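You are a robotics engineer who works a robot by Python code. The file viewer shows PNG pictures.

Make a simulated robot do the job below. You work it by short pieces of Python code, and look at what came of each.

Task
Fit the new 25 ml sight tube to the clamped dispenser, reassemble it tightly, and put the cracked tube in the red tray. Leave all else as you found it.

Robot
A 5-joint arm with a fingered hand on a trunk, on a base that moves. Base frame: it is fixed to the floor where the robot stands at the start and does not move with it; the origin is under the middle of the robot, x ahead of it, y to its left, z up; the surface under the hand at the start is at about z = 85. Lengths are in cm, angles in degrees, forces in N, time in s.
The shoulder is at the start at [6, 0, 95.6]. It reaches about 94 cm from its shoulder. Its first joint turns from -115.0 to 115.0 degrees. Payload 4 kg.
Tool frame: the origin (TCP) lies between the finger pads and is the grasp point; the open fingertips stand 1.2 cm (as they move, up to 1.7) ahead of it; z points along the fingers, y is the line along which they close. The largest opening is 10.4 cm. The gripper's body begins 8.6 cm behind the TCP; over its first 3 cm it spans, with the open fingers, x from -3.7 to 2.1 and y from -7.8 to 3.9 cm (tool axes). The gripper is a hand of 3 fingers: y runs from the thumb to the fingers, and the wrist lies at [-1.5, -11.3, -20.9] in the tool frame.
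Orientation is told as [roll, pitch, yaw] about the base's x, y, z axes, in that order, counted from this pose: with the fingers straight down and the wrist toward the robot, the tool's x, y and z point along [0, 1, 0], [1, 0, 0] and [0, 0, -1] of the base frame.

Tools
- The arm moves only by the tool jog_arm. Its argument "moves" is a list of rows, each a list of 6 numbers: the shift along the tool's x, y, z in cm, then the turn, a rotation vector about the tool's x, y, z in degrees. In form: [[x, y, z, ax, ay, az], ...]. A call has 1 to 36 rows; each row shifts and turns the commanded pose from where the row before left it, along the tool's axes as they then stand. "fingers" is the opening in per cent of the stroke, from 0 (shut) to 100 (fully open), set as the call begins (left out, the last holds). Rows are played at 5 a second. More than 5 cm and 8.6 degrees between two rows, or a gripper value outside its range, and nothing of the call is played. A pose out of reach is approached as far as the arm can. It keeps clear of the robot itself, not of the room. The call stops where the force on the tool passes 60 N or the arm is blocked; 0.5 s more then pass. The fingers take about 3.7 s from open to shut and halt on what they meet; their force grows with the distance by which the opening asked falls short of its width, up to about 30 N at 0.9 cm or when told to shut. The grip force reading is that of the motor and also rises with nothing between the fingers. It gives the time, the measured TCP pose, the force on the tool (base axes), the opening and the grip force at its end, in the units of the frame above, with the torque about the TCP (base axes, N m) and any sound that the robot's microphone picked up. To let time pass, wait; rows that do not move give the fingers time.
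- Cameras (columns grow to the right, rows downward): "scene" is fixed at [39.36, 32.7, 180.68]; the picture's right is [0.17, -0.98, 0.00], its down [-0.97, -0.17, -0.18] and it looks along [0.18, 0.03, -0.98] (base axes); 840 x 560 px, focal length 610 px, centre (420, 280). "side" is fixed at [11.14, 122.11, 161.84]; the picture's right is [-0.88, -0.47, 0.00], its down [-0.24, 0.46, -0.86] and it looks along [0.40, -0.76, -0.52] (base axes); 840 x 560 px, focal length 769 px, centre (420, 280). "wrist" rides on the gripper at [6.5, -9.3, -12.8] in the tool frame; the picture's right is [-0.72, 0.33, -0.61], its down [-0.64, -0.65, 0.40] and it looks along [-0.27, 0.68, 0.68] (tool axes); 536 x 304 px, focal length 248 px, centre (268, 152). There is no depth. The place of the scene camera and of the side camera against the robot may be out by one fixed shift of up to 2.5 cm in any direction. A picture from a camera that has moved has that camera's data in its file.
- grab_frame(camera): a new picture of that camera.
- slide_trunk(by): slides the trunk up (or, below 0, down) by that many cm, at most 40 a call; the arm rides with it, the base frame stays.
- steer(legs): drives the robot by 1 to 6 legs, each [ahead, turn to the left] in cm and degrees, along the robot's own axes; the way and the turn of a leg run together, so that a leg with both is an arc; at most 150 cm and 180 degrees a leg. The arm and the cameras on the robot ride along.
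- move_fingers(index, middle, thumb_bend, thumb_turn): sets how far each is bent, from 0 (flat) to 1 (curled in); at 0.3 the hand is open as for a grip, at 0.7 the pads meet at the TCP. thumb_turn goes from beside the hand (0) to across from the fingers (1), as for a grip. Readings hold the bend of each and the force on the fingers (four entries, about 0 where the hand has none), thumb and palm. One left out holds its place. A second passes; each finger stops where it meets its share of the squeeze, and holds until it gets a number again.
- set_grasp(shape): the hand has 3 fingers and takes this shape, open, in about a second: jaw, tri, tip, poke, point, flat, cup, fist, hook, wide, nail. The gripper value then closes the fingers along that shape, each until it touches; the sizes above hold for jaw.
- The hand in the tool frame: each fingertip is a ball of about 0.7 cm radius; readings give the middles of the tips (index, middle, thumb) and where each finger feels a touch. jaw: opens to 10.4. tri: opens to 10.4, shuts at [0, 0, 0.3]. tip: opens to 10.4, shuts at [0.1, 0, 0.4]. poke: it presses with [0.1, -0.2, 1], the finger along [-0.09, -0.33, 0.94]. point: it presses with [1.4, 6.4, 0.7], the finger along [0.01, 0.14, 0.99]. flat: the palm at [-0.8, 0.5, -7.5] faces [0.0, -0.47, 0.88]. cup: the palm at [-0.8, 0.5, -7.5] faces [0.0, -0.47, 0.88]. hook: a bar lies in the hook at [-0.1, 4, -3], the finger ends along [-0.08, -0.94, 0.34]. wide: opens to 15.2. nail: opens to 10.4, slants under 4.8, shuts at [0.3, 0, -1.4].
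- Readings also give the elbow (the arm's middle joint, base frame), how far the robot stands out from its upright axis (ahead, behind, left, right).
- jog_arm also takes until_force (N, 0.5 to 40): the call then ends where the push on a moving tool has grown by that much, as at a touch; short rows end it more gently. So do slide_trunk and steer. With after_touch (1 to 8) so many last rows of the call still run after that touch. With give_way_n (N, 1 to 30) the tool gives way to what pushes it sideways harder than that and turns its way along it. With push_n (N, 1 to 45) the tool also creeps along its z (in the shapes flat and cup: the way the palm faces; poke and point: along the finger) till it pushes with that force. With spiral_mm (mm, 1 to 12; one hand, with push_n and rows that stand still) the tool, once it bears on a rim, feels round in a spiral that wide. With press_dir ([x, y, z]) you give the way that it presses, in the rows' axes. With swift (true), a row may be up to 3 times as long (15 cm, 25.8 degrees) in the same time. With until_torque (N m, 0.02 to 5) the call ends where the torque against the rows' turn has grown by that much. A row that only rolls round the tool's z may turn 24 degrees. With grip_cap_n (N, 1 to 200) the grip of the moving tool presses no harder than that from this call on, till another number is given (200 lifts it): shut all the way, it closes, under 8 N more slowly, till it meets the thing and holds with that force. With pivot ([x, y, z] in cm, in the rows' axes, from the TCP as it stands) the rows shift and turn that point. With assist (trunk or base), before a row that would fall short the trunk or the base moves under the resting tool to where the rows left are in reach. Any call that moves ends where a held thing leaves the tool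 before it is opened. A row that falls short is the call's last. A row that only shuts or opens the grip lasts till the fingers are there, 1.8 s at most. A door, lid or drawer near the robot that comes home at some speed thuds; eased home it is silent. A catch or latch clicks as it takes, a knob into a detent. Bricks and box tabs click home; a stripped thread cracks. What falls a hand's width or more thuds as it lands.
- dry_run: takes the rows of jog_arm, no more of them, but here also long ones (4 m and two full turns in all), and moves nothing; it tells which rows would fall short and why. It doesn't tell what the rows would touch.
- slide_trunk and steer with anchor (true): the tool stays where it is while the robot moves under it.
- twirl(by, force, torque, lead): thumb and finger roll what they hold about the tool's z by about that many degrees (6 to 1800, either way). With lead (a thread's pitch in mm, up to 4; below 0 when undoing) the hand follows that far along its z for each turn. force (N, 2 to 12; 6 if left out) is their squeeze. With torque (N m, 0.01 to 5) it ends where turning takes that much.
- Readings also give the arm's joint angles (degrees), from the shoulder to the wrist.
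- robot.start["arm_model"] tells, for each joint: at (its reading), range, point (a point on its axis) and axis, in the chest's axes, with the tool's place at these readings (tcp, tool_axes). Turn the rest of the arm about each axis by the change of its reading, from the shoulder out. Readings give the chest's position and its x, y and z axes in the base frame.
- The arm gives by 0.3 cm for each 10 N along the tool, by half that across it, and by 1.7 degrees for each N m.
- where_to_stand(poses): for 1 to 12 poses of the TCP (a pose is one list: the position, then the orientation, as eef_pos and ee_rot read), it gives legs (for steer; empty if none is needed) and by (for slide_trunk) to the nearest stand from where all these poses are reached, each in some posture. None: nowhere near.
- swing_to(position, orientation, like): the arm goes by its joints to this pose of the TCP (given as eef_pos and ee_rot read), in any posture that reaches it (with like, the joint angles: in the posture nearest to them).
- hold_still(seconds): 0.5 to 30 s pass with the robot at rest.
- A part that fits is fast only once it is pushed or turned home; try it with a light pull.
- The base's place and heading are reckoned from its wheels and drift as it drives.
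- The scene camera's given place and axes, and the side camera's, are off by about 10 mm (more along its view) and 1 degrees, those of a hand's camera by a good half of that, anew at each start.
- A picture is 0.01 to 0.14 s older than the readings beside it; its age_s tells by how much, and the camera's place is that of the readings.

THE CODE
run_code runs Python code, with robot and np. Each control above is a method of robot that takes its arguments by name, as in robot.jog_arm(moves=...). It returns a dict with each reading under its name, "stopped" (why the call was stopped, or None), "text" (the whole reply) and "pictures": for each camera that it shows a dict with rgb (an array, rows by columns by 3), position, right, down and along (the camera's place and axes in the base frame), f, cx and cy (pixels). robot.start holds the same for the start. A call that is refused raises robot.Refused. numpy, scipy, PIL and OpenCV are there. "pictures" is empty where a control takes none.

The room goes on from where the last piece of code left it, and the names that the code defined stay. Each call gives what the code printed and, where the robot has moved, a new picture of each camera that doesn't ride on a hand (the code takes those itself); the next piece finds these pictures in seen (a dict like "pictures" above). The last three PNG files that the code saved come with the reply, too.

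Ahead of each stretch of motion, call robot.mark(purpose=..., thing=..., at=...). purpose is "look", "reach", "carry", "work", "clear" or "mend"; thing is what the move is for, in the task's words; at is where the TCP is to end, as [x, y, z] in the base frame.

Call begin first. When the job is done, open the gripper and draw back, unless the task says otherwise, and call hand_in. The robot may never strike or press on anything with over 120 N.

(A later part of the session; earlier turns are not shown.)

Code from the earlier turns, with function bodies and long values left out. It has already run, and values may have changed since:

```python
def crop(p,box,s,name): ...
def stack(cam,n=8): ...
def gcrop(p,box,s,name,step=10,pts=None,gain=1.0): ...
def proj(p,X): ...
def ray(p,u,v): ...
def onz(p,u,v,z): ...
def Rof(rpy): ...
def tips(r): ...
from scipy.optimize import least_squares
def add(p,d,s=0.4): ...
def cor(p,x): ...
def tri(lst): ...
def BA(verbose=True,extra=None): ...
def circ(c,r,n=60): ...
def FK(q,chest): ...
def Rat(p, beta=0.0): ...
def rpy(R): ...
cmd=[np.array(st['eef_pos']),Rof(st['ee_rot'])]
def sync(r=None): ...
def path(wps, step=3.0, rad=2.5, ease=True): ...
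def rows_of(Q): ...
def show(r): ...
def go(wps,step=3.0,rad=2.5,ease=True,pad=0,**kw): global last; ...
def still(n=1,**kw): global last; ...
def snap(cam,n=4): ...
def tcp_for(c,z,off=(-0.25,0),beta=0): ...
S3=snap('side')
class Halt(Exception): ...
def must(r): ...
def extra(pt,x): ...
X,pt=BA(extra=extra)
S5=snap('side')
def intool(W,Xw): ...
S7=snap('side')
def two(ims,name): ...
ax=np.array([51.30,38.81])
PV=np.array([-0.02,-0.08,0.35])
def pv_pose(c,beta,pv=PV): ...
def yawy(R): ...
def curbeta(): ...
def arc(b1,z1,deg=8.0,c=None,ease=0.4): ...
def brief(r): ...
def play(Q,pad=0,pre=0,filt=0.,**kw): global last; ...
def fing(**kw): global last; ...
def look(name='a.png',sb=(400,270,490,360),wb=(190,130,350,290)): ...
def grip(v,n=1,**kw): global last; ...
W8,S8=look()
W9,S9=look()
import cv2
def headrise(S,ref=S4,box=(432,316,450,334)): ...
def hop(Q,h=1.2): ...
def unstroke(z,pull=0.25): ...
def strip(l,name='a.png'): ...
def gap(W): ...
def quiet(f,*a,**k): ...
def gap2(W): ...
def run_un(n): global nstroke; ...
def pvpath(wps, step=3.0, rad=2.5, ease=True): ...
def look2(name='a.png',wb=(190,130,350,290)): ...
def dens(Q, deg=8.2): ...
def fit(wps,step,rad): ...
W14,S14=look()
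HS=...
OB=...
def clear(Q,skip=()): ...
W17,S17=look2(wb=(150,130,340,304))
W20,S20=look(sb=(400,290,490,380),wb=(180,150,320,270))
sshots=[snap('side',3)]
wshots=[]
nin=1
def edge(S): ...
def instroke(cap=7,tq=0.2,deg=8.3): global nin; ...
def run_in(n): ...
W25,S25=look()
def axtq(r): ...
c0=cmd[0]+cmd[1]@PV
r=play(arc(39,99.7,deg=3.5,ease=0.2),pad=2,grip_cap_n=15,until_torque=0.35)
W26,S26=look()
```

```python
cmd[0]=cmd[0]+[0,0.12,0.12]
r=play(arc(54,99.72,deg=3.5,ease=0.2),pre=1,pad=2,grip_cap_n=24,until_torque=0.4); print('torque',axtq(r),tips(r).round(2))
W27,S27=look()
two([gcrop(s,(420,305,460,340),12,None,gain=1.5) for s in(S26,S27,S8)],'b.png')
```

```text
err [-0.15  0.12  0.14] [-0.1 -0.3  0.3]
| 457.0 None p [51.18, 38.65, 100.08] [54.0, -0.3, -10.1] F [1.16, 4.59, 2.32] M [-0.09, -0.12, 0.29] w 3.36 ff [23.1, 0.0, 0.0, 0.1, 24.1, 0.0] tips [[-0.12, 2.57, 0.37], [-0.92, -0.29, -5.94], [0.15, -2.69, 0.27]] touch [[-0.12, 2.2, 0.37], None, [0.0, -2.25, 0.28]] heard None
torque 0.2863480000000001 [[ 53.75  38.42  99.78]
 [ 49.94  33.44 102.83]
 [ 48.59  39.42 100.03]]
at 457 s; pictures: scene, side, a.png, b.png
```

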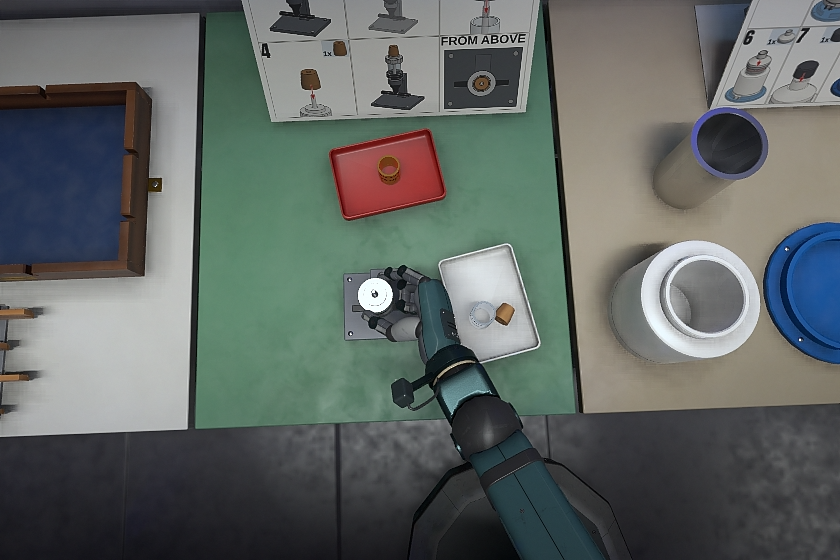

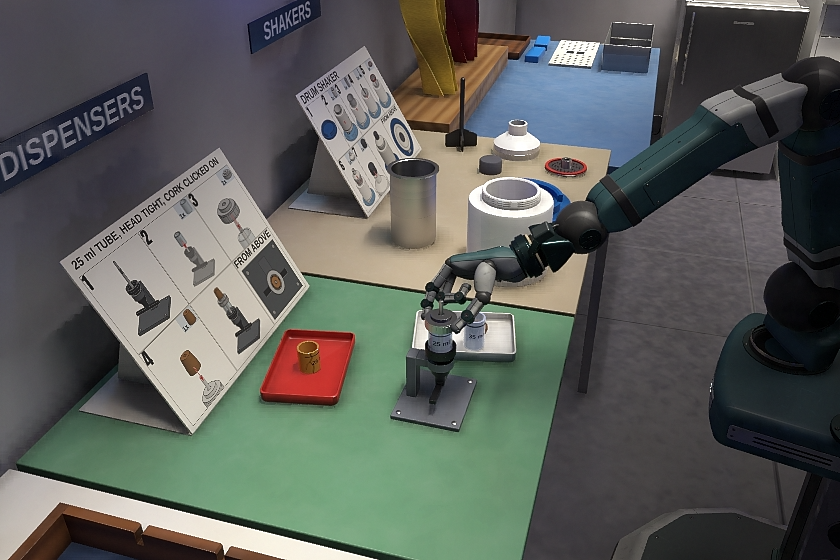

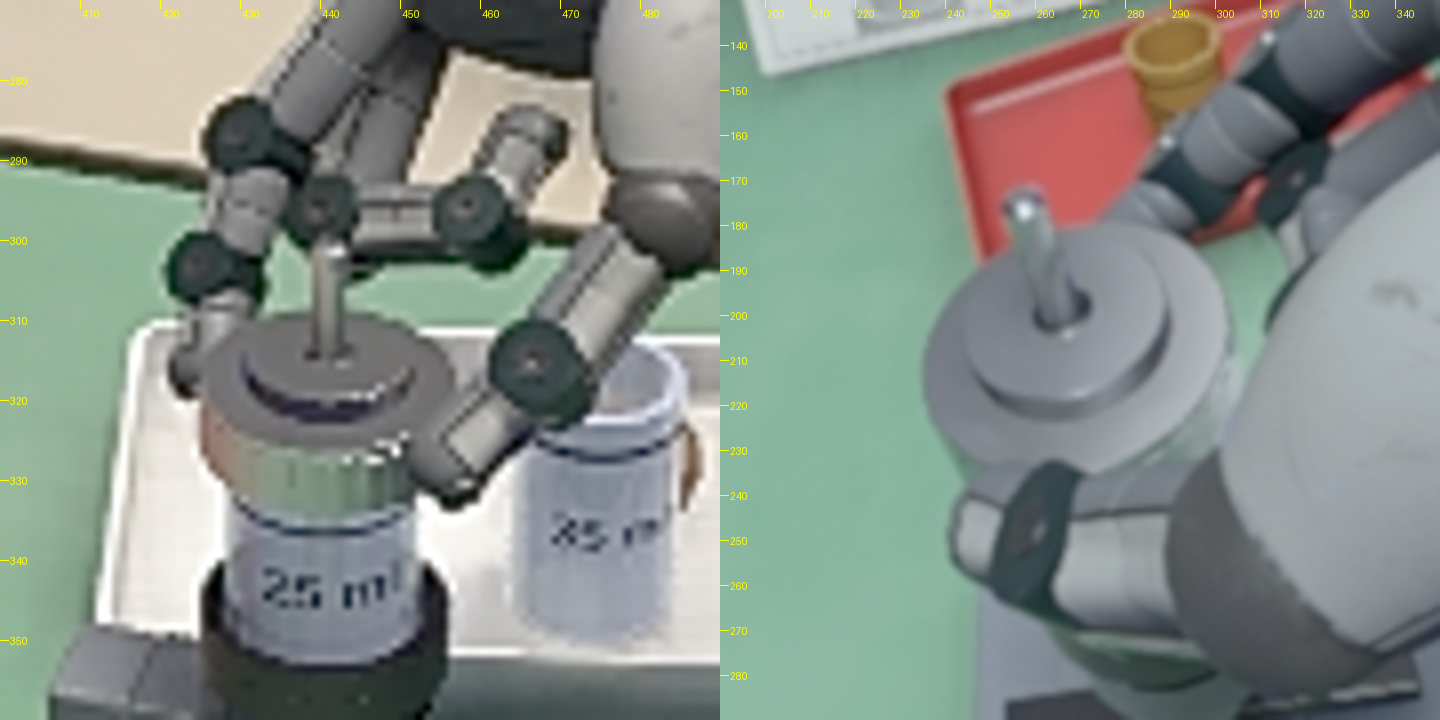

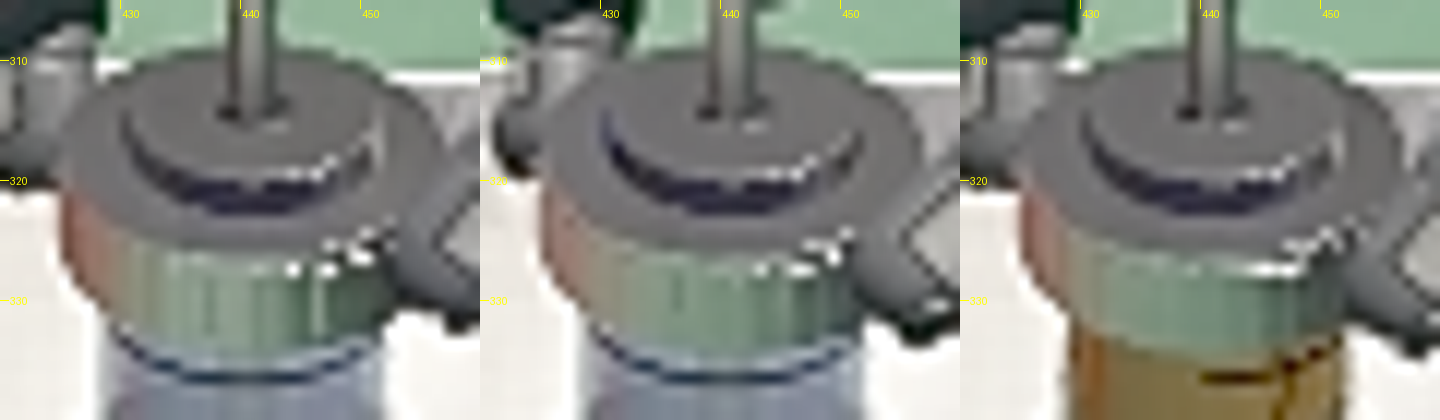

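```python
def cover(S):
    a=np.asarray(S['rgb'],float); cols=[434,435,436,437,445,446,447]
    g=a[303:313,cols,1]-0.5*(a[303:313,cols,0]+a[303:313,cols,2])
    return float((g.sum(0)/g[0:2].mean()).mean())
print('start',[round(cover(s),3) for s in(S3,S5,S7,S8)],'after 45deg',round(cover(S9),3))
print([round(cover(s),3) for s in sshots],[round(cover(s),3) for s in(S25,S26,S27)])
np.set_printoptions(linewidth=200)
for s in(S3,S7,S8,S9,sshots[-2],S26,S27): print(np.asarray(s['rgb'])[308:310,432:451,1].round().astype(int).tolist())
```

```text
start [6.017, 6.005, 6.055, 6.453] after 45deg 5.944
[3.402, 3.557, 3.716, 3.894, 4.073, 4.23, 4.385, 4.559, 4.736, 4.922, 5.085, 5.196, 5.386, 5.631, 5.856, 6.025, 6.145] [6.161, 6.177, 7.416]
[[160, 166, 172, 178, 160, 134, 122, 50, 106, 98, 58, 115, 162, 154, 176, 169, 162, 159, 158], [156, 114, 68, 35, 33, 30, 32, 51, 101, 92, 60, 48, 42, 42, 42, 81, 158, 152, 168]]
[[160, 166, 170, 176, 156, 130, 120, 36, 98, 99, 57, 111, 154, 150, 171, 166, 160, 158, 156], [157, 116, 66, 51, 35, 33, 38, 35, 93, 94, 59, 50, 39, 43, 58, 81, 156, 153, 169]]
[[154, 162, 166, 171, 156, 134, 128, 44, 102, 100, 52, 123, 158, 152, 168, 164, 160, 158, 156], [147, 116, 82, 58, 62, 62, 62, 42, 96, 95, 52, 72, 72, 69, 66, 104, 155, 150, 166]]
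[[161, 168, 176, 159, 131, 130, 117, 42, 100, 101, 42, 86, 158, 152, 172, 167, 164, 161, 156], [131, 104, 32, 33, 30, 29, 30, 44, 94, 96, 44, 48, 43, 42, 59, 81, 100, 156, 169]]
[[155, 164, 169, 154, 134, 120, 119, 46, 105, 98, 53, 100, 136, 152, 169, 166, 163, 159, 156], [127, 111, 57, 60, 63, 63, 65, 45, 101, 94, 51, 67, 68, 66, 64, 91, 109, 153, 165]]
[[155, 162, 166, 173, 157, 136, 129, 38, 102, 99, 54, 107, 156, 153, 169, 165, 160, 156, 155], [128, 117, 79, 60, 58, 58, 64, 39, 98, 95, 51, 65, 68, 65, 72, 87, 156, 151, 165]]
[[70, 180, 165, 171, 154, 133, 125, 66, 103, 98, 56, 115, 143, 149, 168, 164, 159, 157, 156], [97, 118, 80, 62, 61, 62, 64, 60, 98, 94, 55, 71, 72, 70, 67, 104, 155, 150, 165]]
at 457 s; pictures: none, as the robot has not moved
```

```python
must(grip(52)); sync()
must(play(arc(3,99.75,deg=8.3,ease=0.3),filt=0.4))
r=must(grip(0,grip_cap_n=24)); print(tips(r).round(2)); S28=snap('side')
r=play(arc(18,99.75,deg=3.0,ease=0.2),pad=2,until_torque=0.5); print('torque',axtq(r),tips(r).round(2))
W29,S29=look()
two([gcrop(s,(420,305,460,340),12,None,gain=1.5) for s in(S27,S28,S29)],'b.png')
for s in(S7,S28,S29): print(np.asarray(s['rgb'])[308:310,432:451,1].round().astype(int).tolist())
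```

```text
| 459.1 None p [51.11, 38.87, 100.23] [53.9, -0.6, -9.8] F [0.67, -0.78, 0.35] M [-0.02, -0.02, -0.04] w 5.46 ff [0.0, 0.0, 0.0, 0.0, 0.1, 0.0] tips [[-0.08, 3.41, 0.41], [-0.92, -0.35, -4.76], [-0.04, -3.49, 0.33]] touch None heard None
  err [ 0.2  -0.43 -0.31] [ 0.   0.5 -1. ]
| 461.6 None p [51.56, 38.43, 99.79] [3.3, 0.4, 33.9] F [0.6, 0.1, -0.3] M [0.0, -0.03, 0.02] w 5.46 ff [0.0, 0.1, 0.0, 0.0, 0.0, 0.1] tips [[-0.08, 3.41, 0.41], [-0.92, -0.35, -4.76], [-0.04, -3.49, 0.33]] touch None heard None
| 463.1 None p [51.6, 38.26, 99.69] [3.3, 0.4, 33.8] F [0.42, -0.23, 0.15] M [0.02, -0.03, -0.05] w 3.47 ff [22.7, 0.0, 0.0, 0.1, 22.7, 0.0] tips [[-0.01, 2.54, 0.47], [-0.88, -0.3, -5.3], [0.02, -2.57, 0.33]] touch [[0.05, 2.21, 0.34], None, [0.05, -2.2, 0.31]] heard None
[[ 53.7   39.69  99.2 ]
 [ 52.04  37.13 104.93]
 [ 49.44  36.86  99.38]]
| 466.0 stopped in row 9: the torque grew by the amount asked; the commanded pose is now the measured one p [51.41, 38.55, 99.86] [16.1, 0.5, 17.4] F [9.0, -13.2, -0.6] M [-0.03, -0.07, 0.54] w 3.23 ff [25.3, 0.1, 0.0, 0.0, 29.1, 0.0] tips [[-0.08, 2.5, 0.45], [-0.93, -0.29, -5.93], [-0.66, -2.56, 0.22]] touch [[-0.09, 2.16, 0.42], None, [-0.42, -2.15, 0.29]] heard None
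torque 0.5488800000000005 [[ 53.78  39.34  99.38]
 [ 51.94  36.06 105.3 ]
 [ 49.14  37.24  99.49]]
[[160, 166, 170, 176, 156, 130, 120, 36, 98, 99, 57, 111, 154, 150, 171, 166, 160, 158, 156], [157, 116, 66, 51, 35, 33, 38, 35, 93, 94, 59, 50, 39, 43, 58, 81, 156, 153, 169]]
[[161, 165, 170, 175, 156, 133, 124, 27, 92, 100, 59, 113, 154, 150, 171, 164, 160, 158, 156], [154, 113, 66, 44, 42, 40, 48, 22, 88, 96, 60, 55, 52, 44, 58, 79, 156, 152, 168]]
[[156, 162, 167, 172, 156, 136, 135, 22, 92, 102, 60, 118, 154, 149, 168, 164, 160, 160, 156], [151, 114, 78, 57, 57, 59, 68, 20, 88, 96, 59, 66, 65, 62, 69, 94, 157, 152, 168]]
at 466 s; pictures: scene, side, a.png, b.png
```

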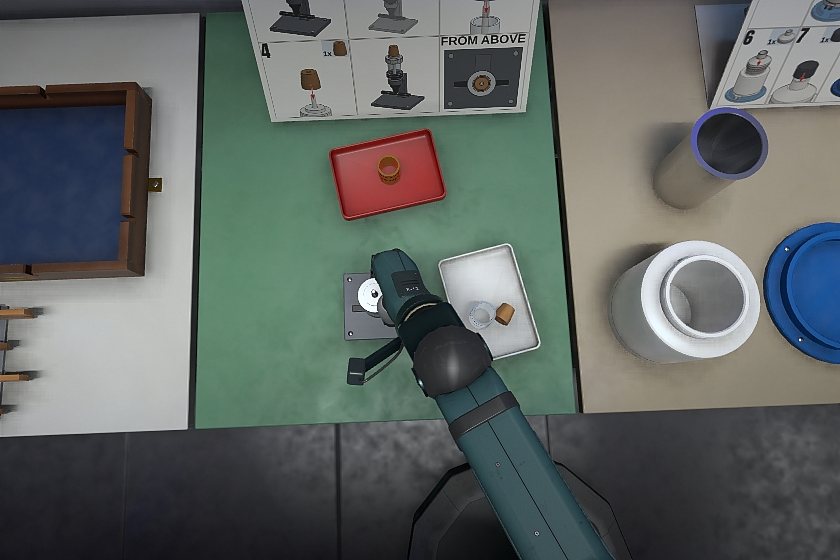

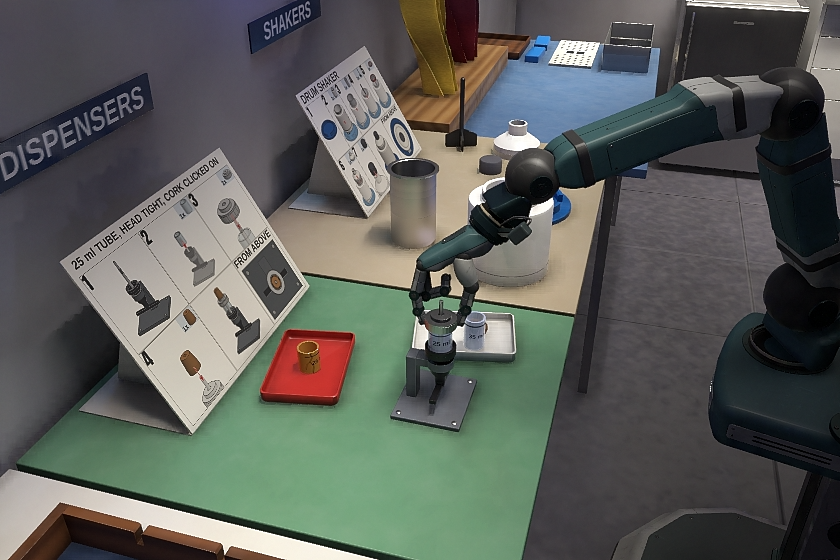

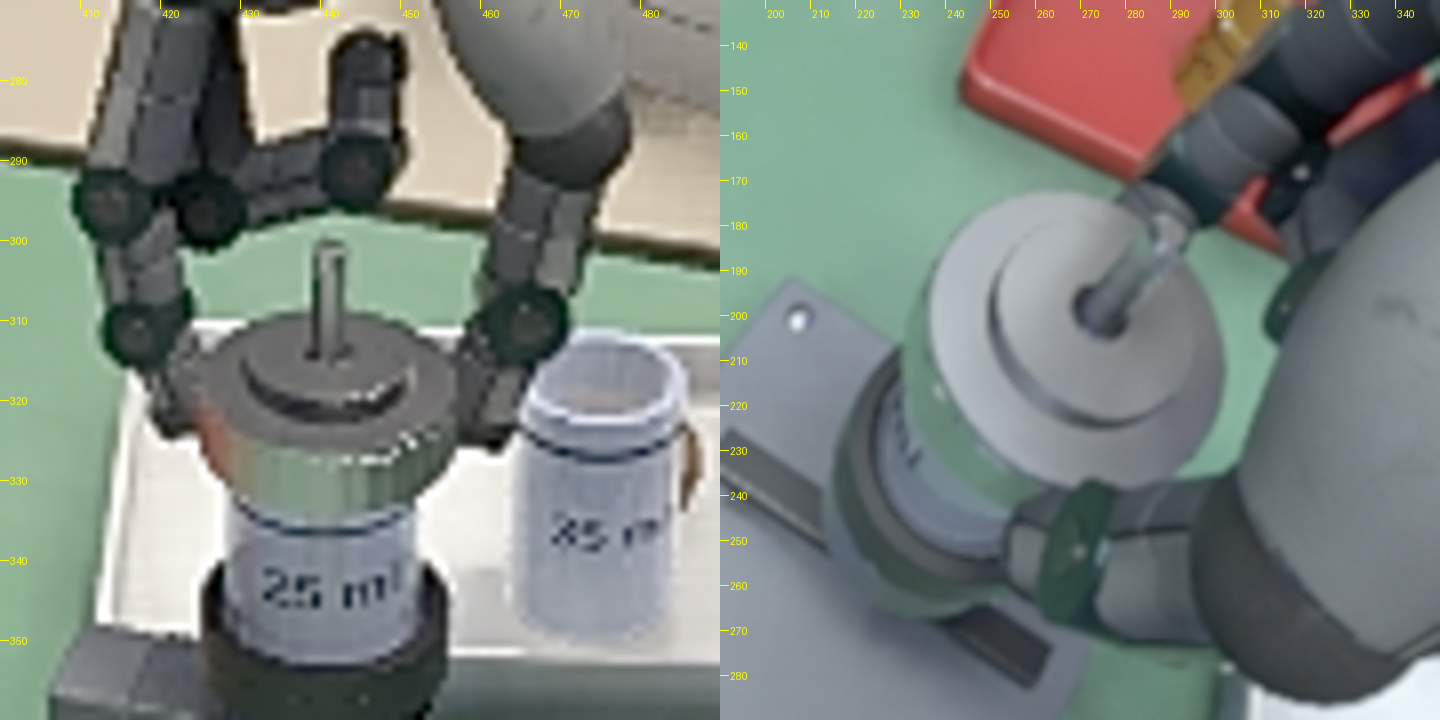

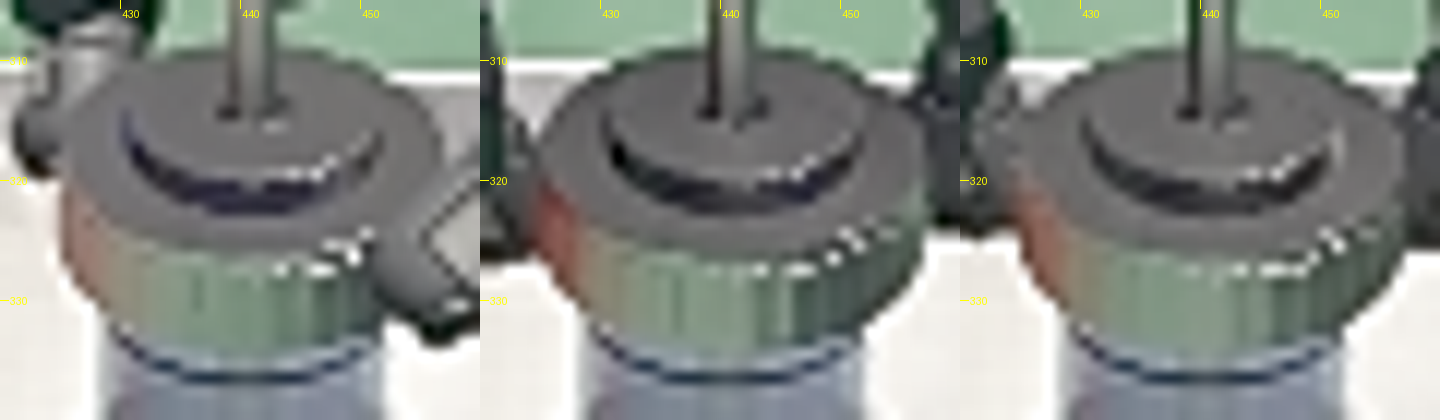

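```python
C29=snap('scene',8)
Cc,Sc,Wc=cor(C29,X),cor(S20,X),cor(W17,X)
# silhouette fit of the cork in the scene and wrist pictures
def cmask(p,box):
    a=np.asarray(p['rgb'],np.float32)[box[1]:box[3],box[0]:box[2]]; s=8
    a=cv2.resize(a,None,fx=s,fy=s,interpolation=cv2.INTER_LINEAR)
    m=((a[...,0]-a[...,2])/(a[...,0]+a[...,2]+1)>0.10).astype(np.uint8)
    c=max(cv2.findContours(m,cv2.RETR_EXTERNAL,cv2.CHAIN_APPROX_NONE)[0],key=cv2.contourArea)[:,0]
    return (c+0.5)/s+box[:2]
def corkpts(c,u,n=48):
    u=u/np.linalg.norm(u); e1=np.cross(u,[0.3,0.5,0.81]); e1/=np.linalg.norm(e1); e2=np.cross(u,e1); t=np.linspace(0,2*np.pi,n,endpoint=False)[:,None]
    ring=np.cos(t)*e1+np.sin(t)*e2
    return np.vstack([c-1.375*u+1.38*ring,c+1.375*u+1.12*ring])
dirs=np.c_[np.cos(np.linspace(0,2*np.pi,40,endpoint=False)),np.sin(np.linspace(0,2*np.pi,40,endpoint=False))]
sil=[(Cc,cmask(C29,(485,292,525,335)),1.0),(Wc,cmask(W17,(70,200,170,290)),0.4)]
def uv_(az,el): return np.array([np.cos(az)*np.cos(el),np.sin(az)*np.cos(el),np.sin(el)])
def f(x):
    P_=corkpts(x[:3],uv_(x[3],np.radians(-5.4)))
    return np.concatenate([w*((proj(p,P_)@dirs.T).max(0)-(s@dirs.T).max(0)) for p,s,w in sil])
s=least_squares(f,[53.4,19.9,86.5,-0.3]); ck=s.x[:3]; caz=np.degrees(s.x[3]); print(ck,caz,np.abs(s.fun).max())
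P_=corkpts(ck,uv_(s.x[3],np.radians(-5.4)))
two([gcrop(C29,(465,285,545,365),9,None,pts=proj(Cc,P_)),gcrop(W17,(70,190,170,290),7,None,pts=proj(Wc,P_))],'a.png')
print('rim near-right',tri([(Cc,538.5,346.3),(Sc,512.3,314)]),'far-right',tri([(Cc,510.3,244.8),(Sc,417.3,311)]))
print('middle PIP face',intool(W14,tri([(cor(S14,X),423.5,289.5),(cor(W14,X),320.7,161.5)])),'DIP',intool(W14,tri([(cor(S14,X),442.7,292.3),(cor(W14,X),311,193)])))
print('shut PIP face',intool(W25,tri([(cor(S25,X),430.7,294.5),(cor(W25,X),317,170)])),intool(W27,tri([(cor(S27,X),440,296),(cor(W27,X),317,171)])))
```

```text
[53.83339848 19.96382367 86.3572144 ] -23.840310072351468 3.6349512447892494
rim near-right [49.63387496 14.19149734 86.84994356] far-right [64.9023317  20.52792536 86.51775156]
middle PIP face [-0.56085567  3.34587691 -3.08250613] DIP [-0.37288501  0.39940744 -3.20757765]
shut PIP face [-0.35780485  2.42301202 -3.16366101] [-0.32559231  2.42393202 -3.04033353]
at 466 s; pictures: a.png
```

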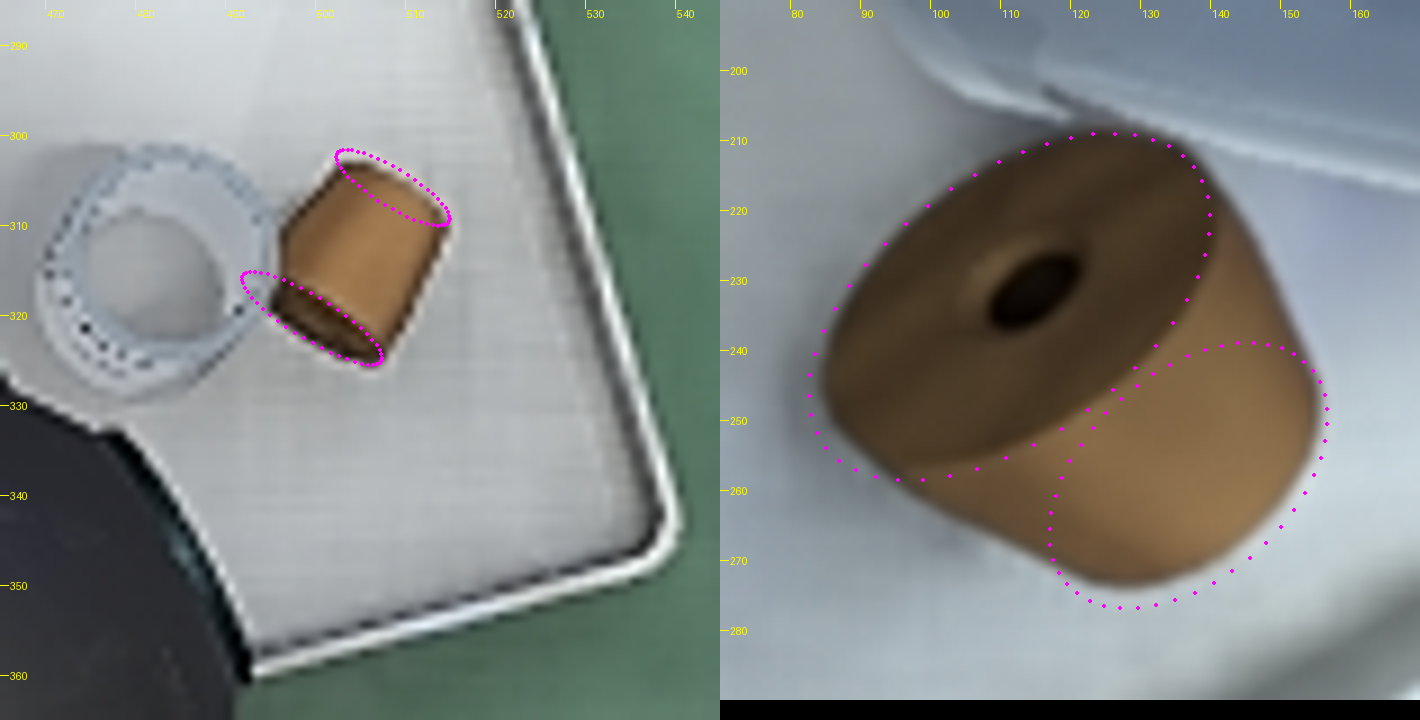

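```python
robot.mark(purpose='clear',thing='head of the dispenser',at=[52.5,33.,102.5])
must(grip(54))
ck=np.array([53.8,19.95,86.42]); OB['head']=([51.3,38.8],2.3,101.0); OB['t35']=([52.7,23.45],1.7,90.7)
HS+= [([-1.3,3.2,-3.1],1.05)]
Q=fit([[52.6,34,102.3,19],[54,20.5,99,31],[53.75,19.7,93,32],[*ck[:2],89.3,32]],3.4,[2,4,2]); print(len(Q),clear(Q),clear(pvpath([[*ck,32]])[-1:]),yawy(pv_pose(ck,32)[1]))
robot.mark(purpose='mend',thing='fallen cork: pick it out of the white tray',at=[float(v) for v in pv_pose(ck,32)[0]])
r=must(play(Q,filt=0.7))
W30,S30=look2(wb=(190,150,330,304)); C30=snap('scene'); r30=r
P_=corkpts(ck,uv_(np.radians(-22),np.radians(-5.4)))
two([gcrop(C30,(465,275,555,365),8,None,pts=proj(cor(C30,X),np.vstack([P_,tips(r)]))),gcrop(W30,(190,150,330,304),4.7,None,pts=proj(cor(W30,X),np.vstack([P_,tips(r)])))],'b.png')
```

```text
| 468.5 None p [51.36, 38.76, 99.91] [16.6, 0.3, 16.9] F [1.56, -2.38, -0.46] M [0.02, 0.01, 0.02] w 5.67 ff [0.0, 0.1, 0.0, 0.0, 0.1, 0.0] tips [[-0.04, 3.6, 0.43], [-0.9, -0.33, -4.71], [0.02, -3.57, 0.3]] touch None heard None
11 {'rod': (2.13, 12), 'cup': (4.08, 11), 'post': (5.99, 10), 't35': (0.67, 11), 'old': (19.57, 10), 'drum': (7.83, 5), 'new': (1.39, 11), 'head': (0.31, 11)} {'rod': (15.48, 0), 'cup': (14.56, 0), 'post': (16.82, 11), 't35': (0.67, 11), 'old': (25.43, 10), 'drum': (7.96, 5), 'new': (14.34, 0), 'head': (13.58, 0)} -16.740975744520345
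  err [-0.51  0.24 -0.1 ] [ 0.7  0.2 -0.3]
| 471.1 None p [53.32, 20.01, 89.51] [32.6, 0.4, -17.0] F [-0.4, 0.1, -0.2] M [-0.01, -0.01, 0.01] w 5.67 ff [0.1, 0.0, 0.0, 0.0, 0.1, 0.0] tips [[-0.04, 3.6, 0.43], [-0.9, -0.33, -4.71], [0.02, -3.57, 0.3]] touch None heard None
at 471 s; pictures: scene, side, a.png, b.png
```

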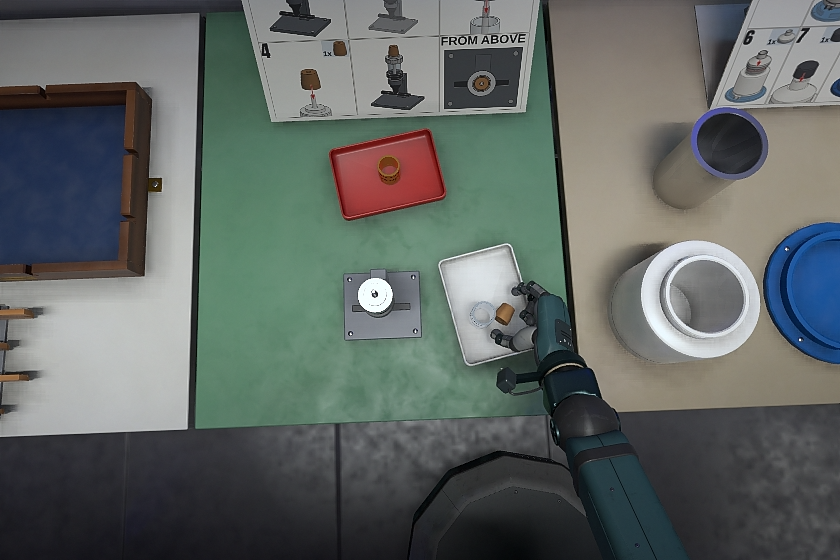

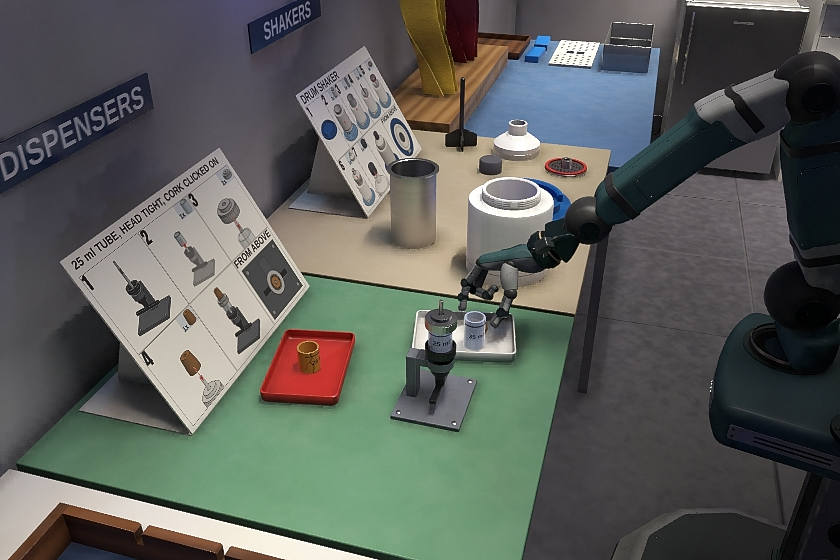

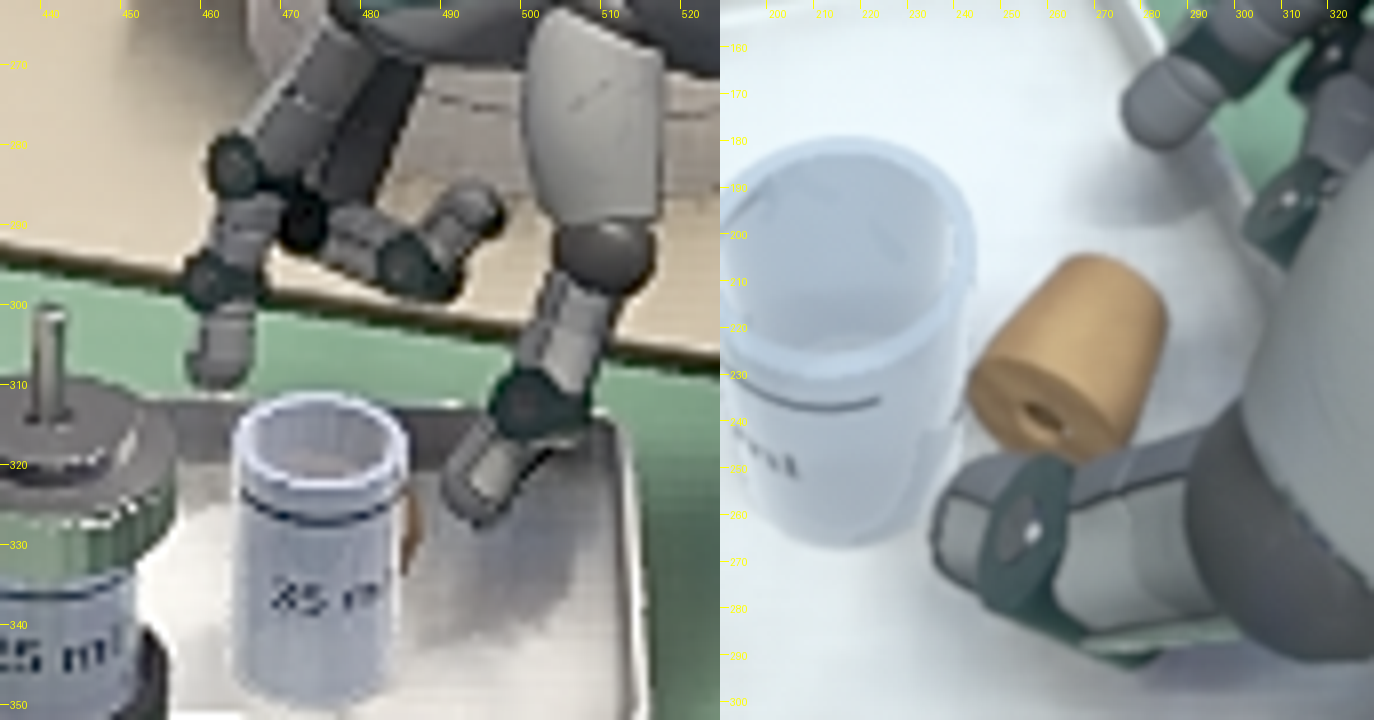

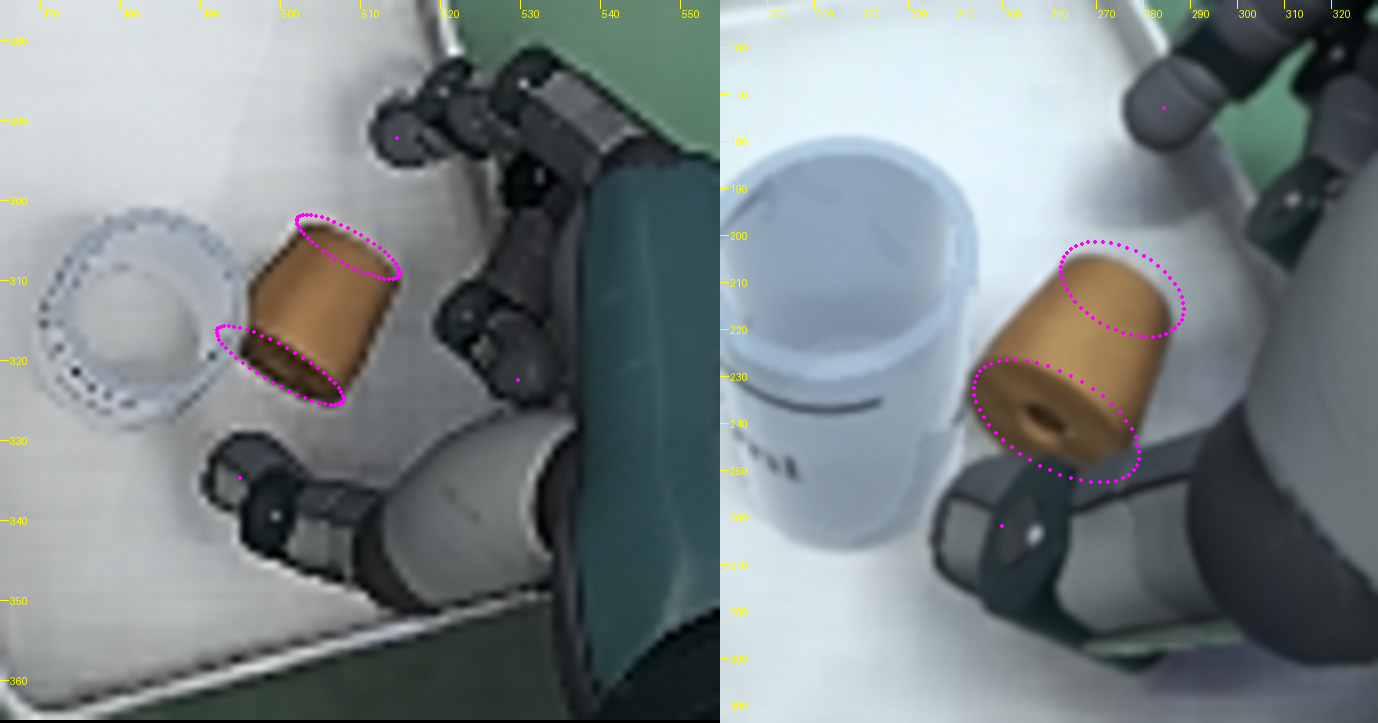

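```python
ck=np.array([53.76,19.95,86.42])
r=must(play(pvpath([[*ck,32]],step=0.8),filt=0.5,fingers=38,until_force=4))
r=must(grip(0,grip_cap_n=5)); print(tips(r).round(2))
Wg,Sg=look2('b.png')
if not(1.6<r['width']<3.1): raise Halt('grip')
spot=np.array([46.,54.])
robot.mark(purpose='mend',thing='fallen cork: lay it on the free mat to grip it anew',at=[46.,53.8,86.6])
r=must(play(pvpath([[53.6,19.3,88,32],[52.5,19.3,94,34]],step=2.2,rad=1)))
W31,S31=look2(); r31=r
```

```text
err [ 0.11  0.02 -0.11] [ 0.2  0.1 -0.2]
| 472.6 None p [53.9, 19.79, 86.62] [32.2, 0.2, -16.9] F [-0.8, 0.0, 2.5] M [0.0, 0.08, 0.0] w 3.77 ff [0.1, 0.0, 0.1, 0.1, 2.6, 0.1] tips [[0.04, 2.69, 0.44], [-0.9, -0.33, -4.71], [0.05, -2.78, 0.24]] touch [None, None, [-0.53, -3.01, 1.19]] heard None
| 474.1 None p [53.88, 19.76, 86.62] [32.3, 0.3, -17.1] F [0.36, -0.29, 2.9] M [0.02, 0.03, -0.03] w 2.0 ff [6.6, 0.0, 0.0, 0.1, 6.5, 0.1] tips [[0.03, 1.74, 0.37], [-0.82, -0.3, -5.15], [0.08, -1.91, 0.31]] touch [[-0.02, 1.24, 0.6], None, [-0.08, -1.58, 0.56]] heard None
[[55.61 19.46 86.31]
 [52.6  16.55 90.54]
 [52.12 20.54 86.41]]
  err [-0.21  0.02  0.19] [-0.1  0.1  0.1]
| 475.6 None p [52.31, 19.12, 94.49] [33.9, 0.1, -18.4] F [0.2, -0.2, 0.3] M [-0.02, 0.03, 0.01] w 1.84 ff [3.7, 0.0, 0.1, 0.1, 3.6, 0.0] tips [[0.03, 1.74, 0.37], [-0.82, -0.42, -5.49], [-0.01, -1.97, 0.27]] touch [[-0.17, 1.2, 0.52], None, [-0.24, -1.39, 0.41]] heard None
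at 476 s; pictures: scene, side, b.png, a.png
```

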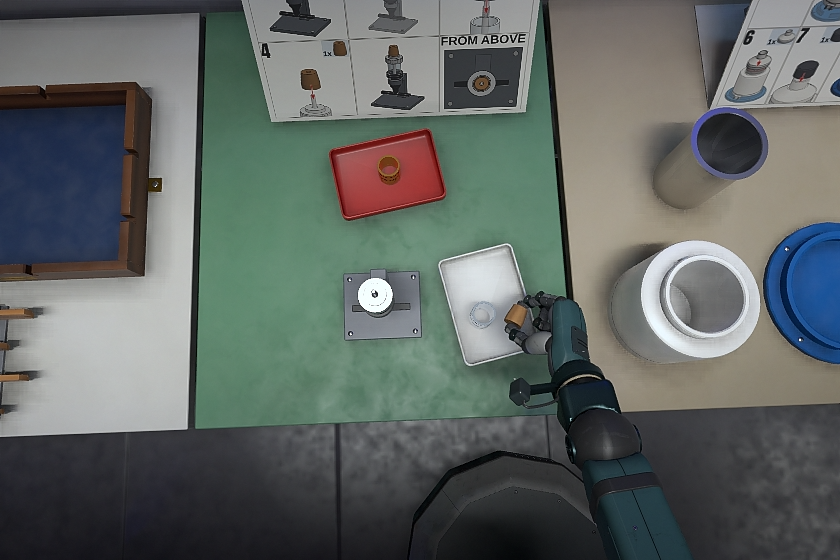

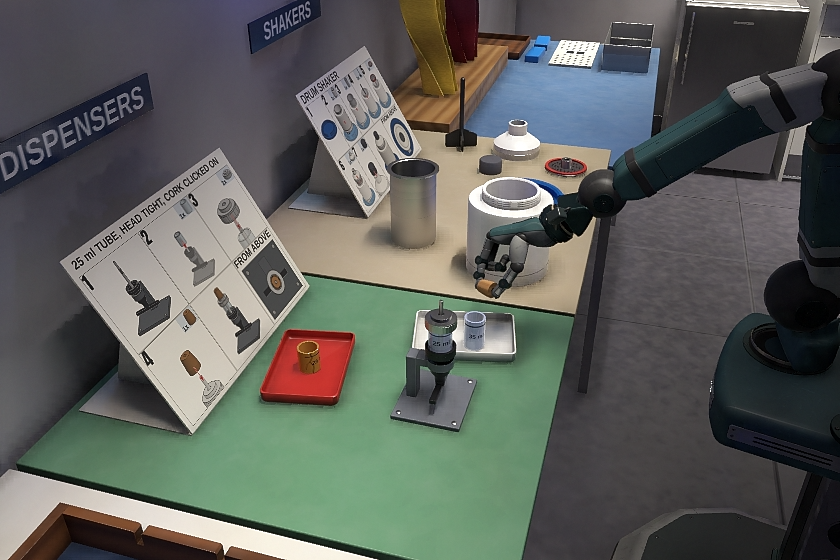

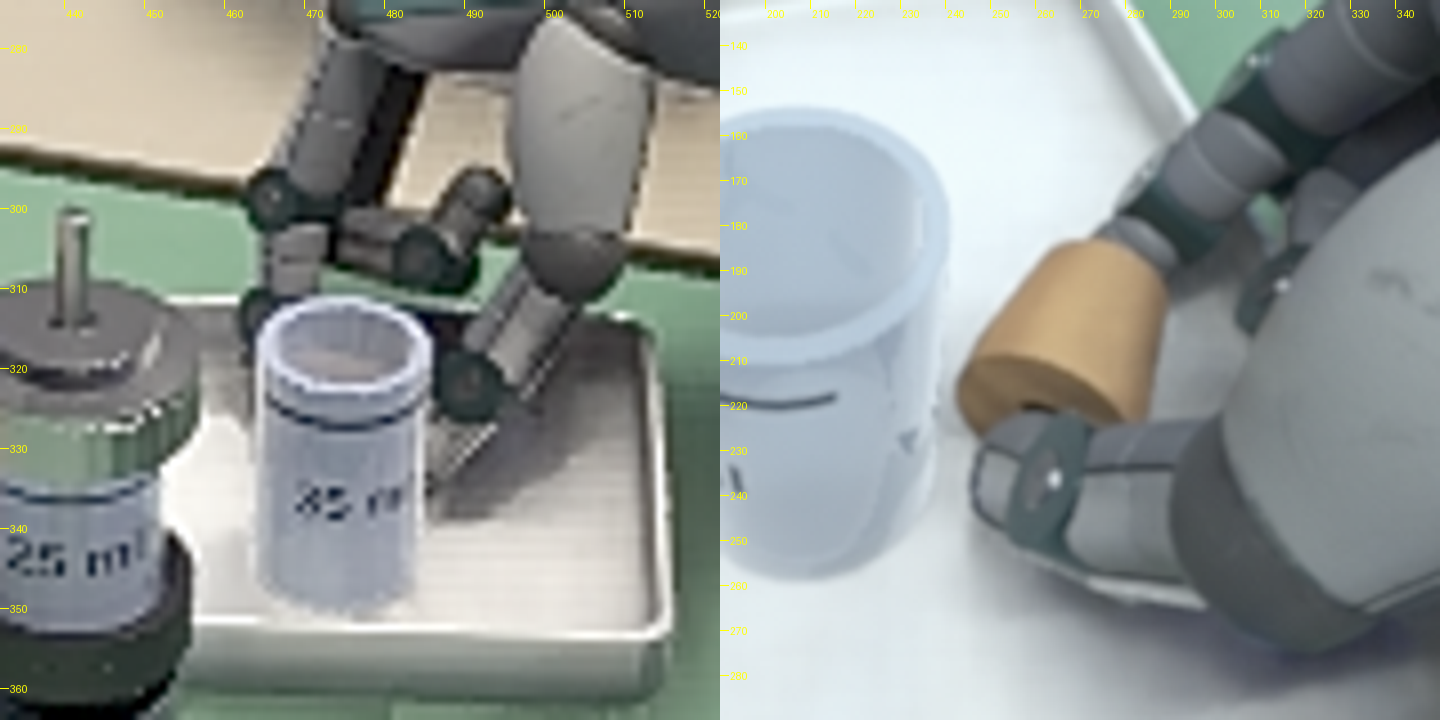

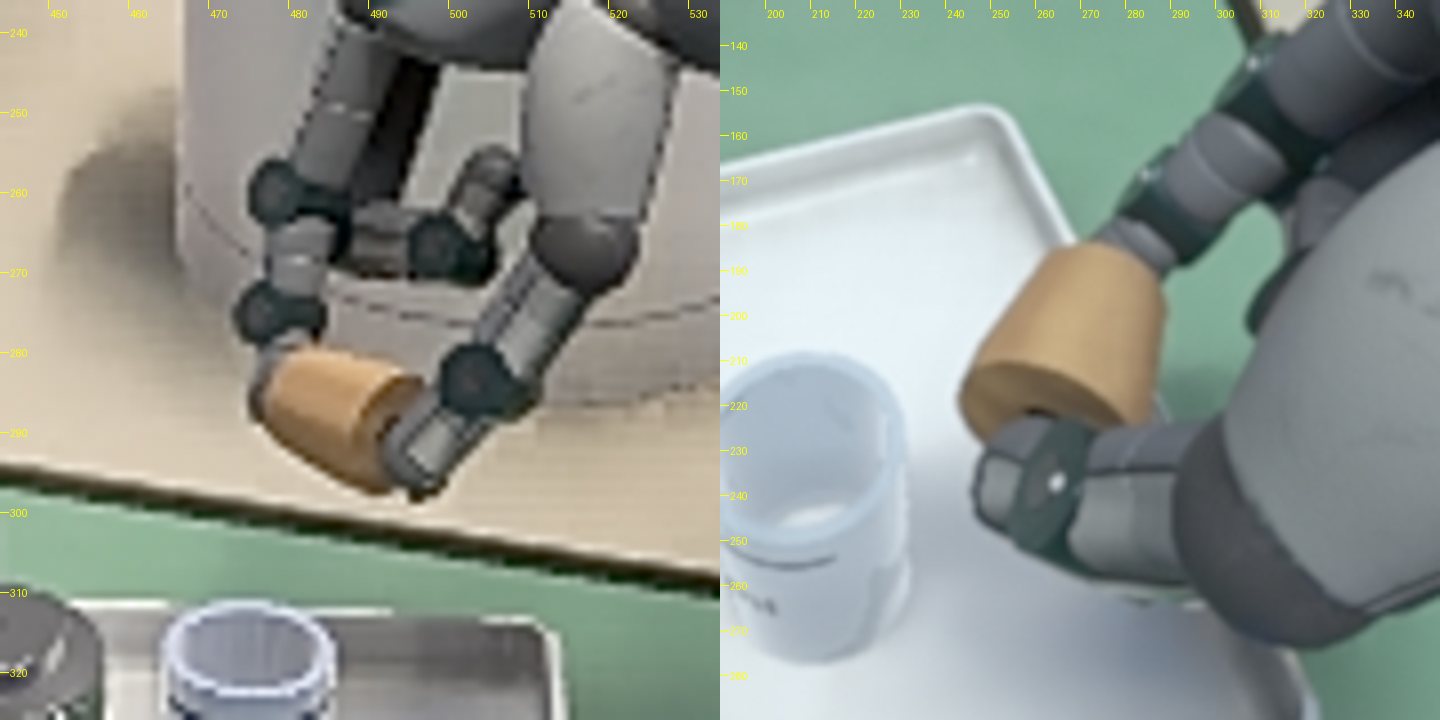

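```python
cmd[0]=cmd[0]+[-0.1,0,0.1]
Q=fit([[42.5,33,95,37],[42.5,48,94.5,38],[*spot,92,38],[*spot,87.0,38]],3.6,[6,5,2]); print(len(Q),clear(Q))
t=robot.dry_run(moves=rows_of(Q)[0])['text']; print(t)
if not t.startswith('every'): raise Halt(t)
r=must(play(Q,filt=0.5))
r=play(pvpath([[*spot,85.8,38]],step=0.15,ease=False),until_force=1.8); print(tips(r).round(2))
W32,S32=look2(); r32=r
```

```text
16 {'rod': (3.66, 8), 'cup': (2.1, 13), 'post': (7.02, 5), 't35': (2.92, 10), 'old': (22.37, 5), 'drum': (8.87, 5), 'new': (2.36, 8), 'head': (1.76, 8)}
every row is in reach
fingertips at the last pose, as now bent (base frame): [[48.1, 54.4, 86.7], [46.9, 49.9, 90.9], [44.5, 53.7, 86.8]]
  err [ 0.36 -0.01 -0.16] [-0.2  0.3 -0.3]
| 479.9 None p [46.48, 53.81, 87.13] [37.9, 0.3, 10.6] F [0.0, 0.6, -0.2] M [0.0, 0.01, 0.03] w 1.83 ff [4.0, 0.1, 0.0, 0.1, 3.5, 0.1] tips [[-0.01, 1.64, 0.51], [-0.9, -0.31, -5.46], [-0.01, -1.97, 0.27]] touch [[-0.06, 1.23, 0.49], None, [-0.07, -1.4, 0.34]] heard None
| 482.1 stopped in row 8: the force on the tool changed by as much as was asked; the commanded pose now lies on the row's line, as far along as the tool got p [46.4, 53.73, 86.32] [38.0, 0.0, 10.8] F [-0.6, 0.1, 0.9] M [0.0, 0.02, -0.01] w 1.82 ff [4.3, 0.0, 0.0, 0.1, 4.0, 0.0] tips [[-0.01, 1.64, 0.51], [-0.9, -0.31, -5.46], [0.17, -2.0, 0.29]] touch [[-0.1, 1.16, 0.48], None, [0.04, -1.39, 0.39]] heard None
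[[47.95 54.34 85.91]
 [46.86 49.67 90.07]
 [44.38 53.66 86.2 ]]
at 482 s; pictures: scene, side, a.png
```

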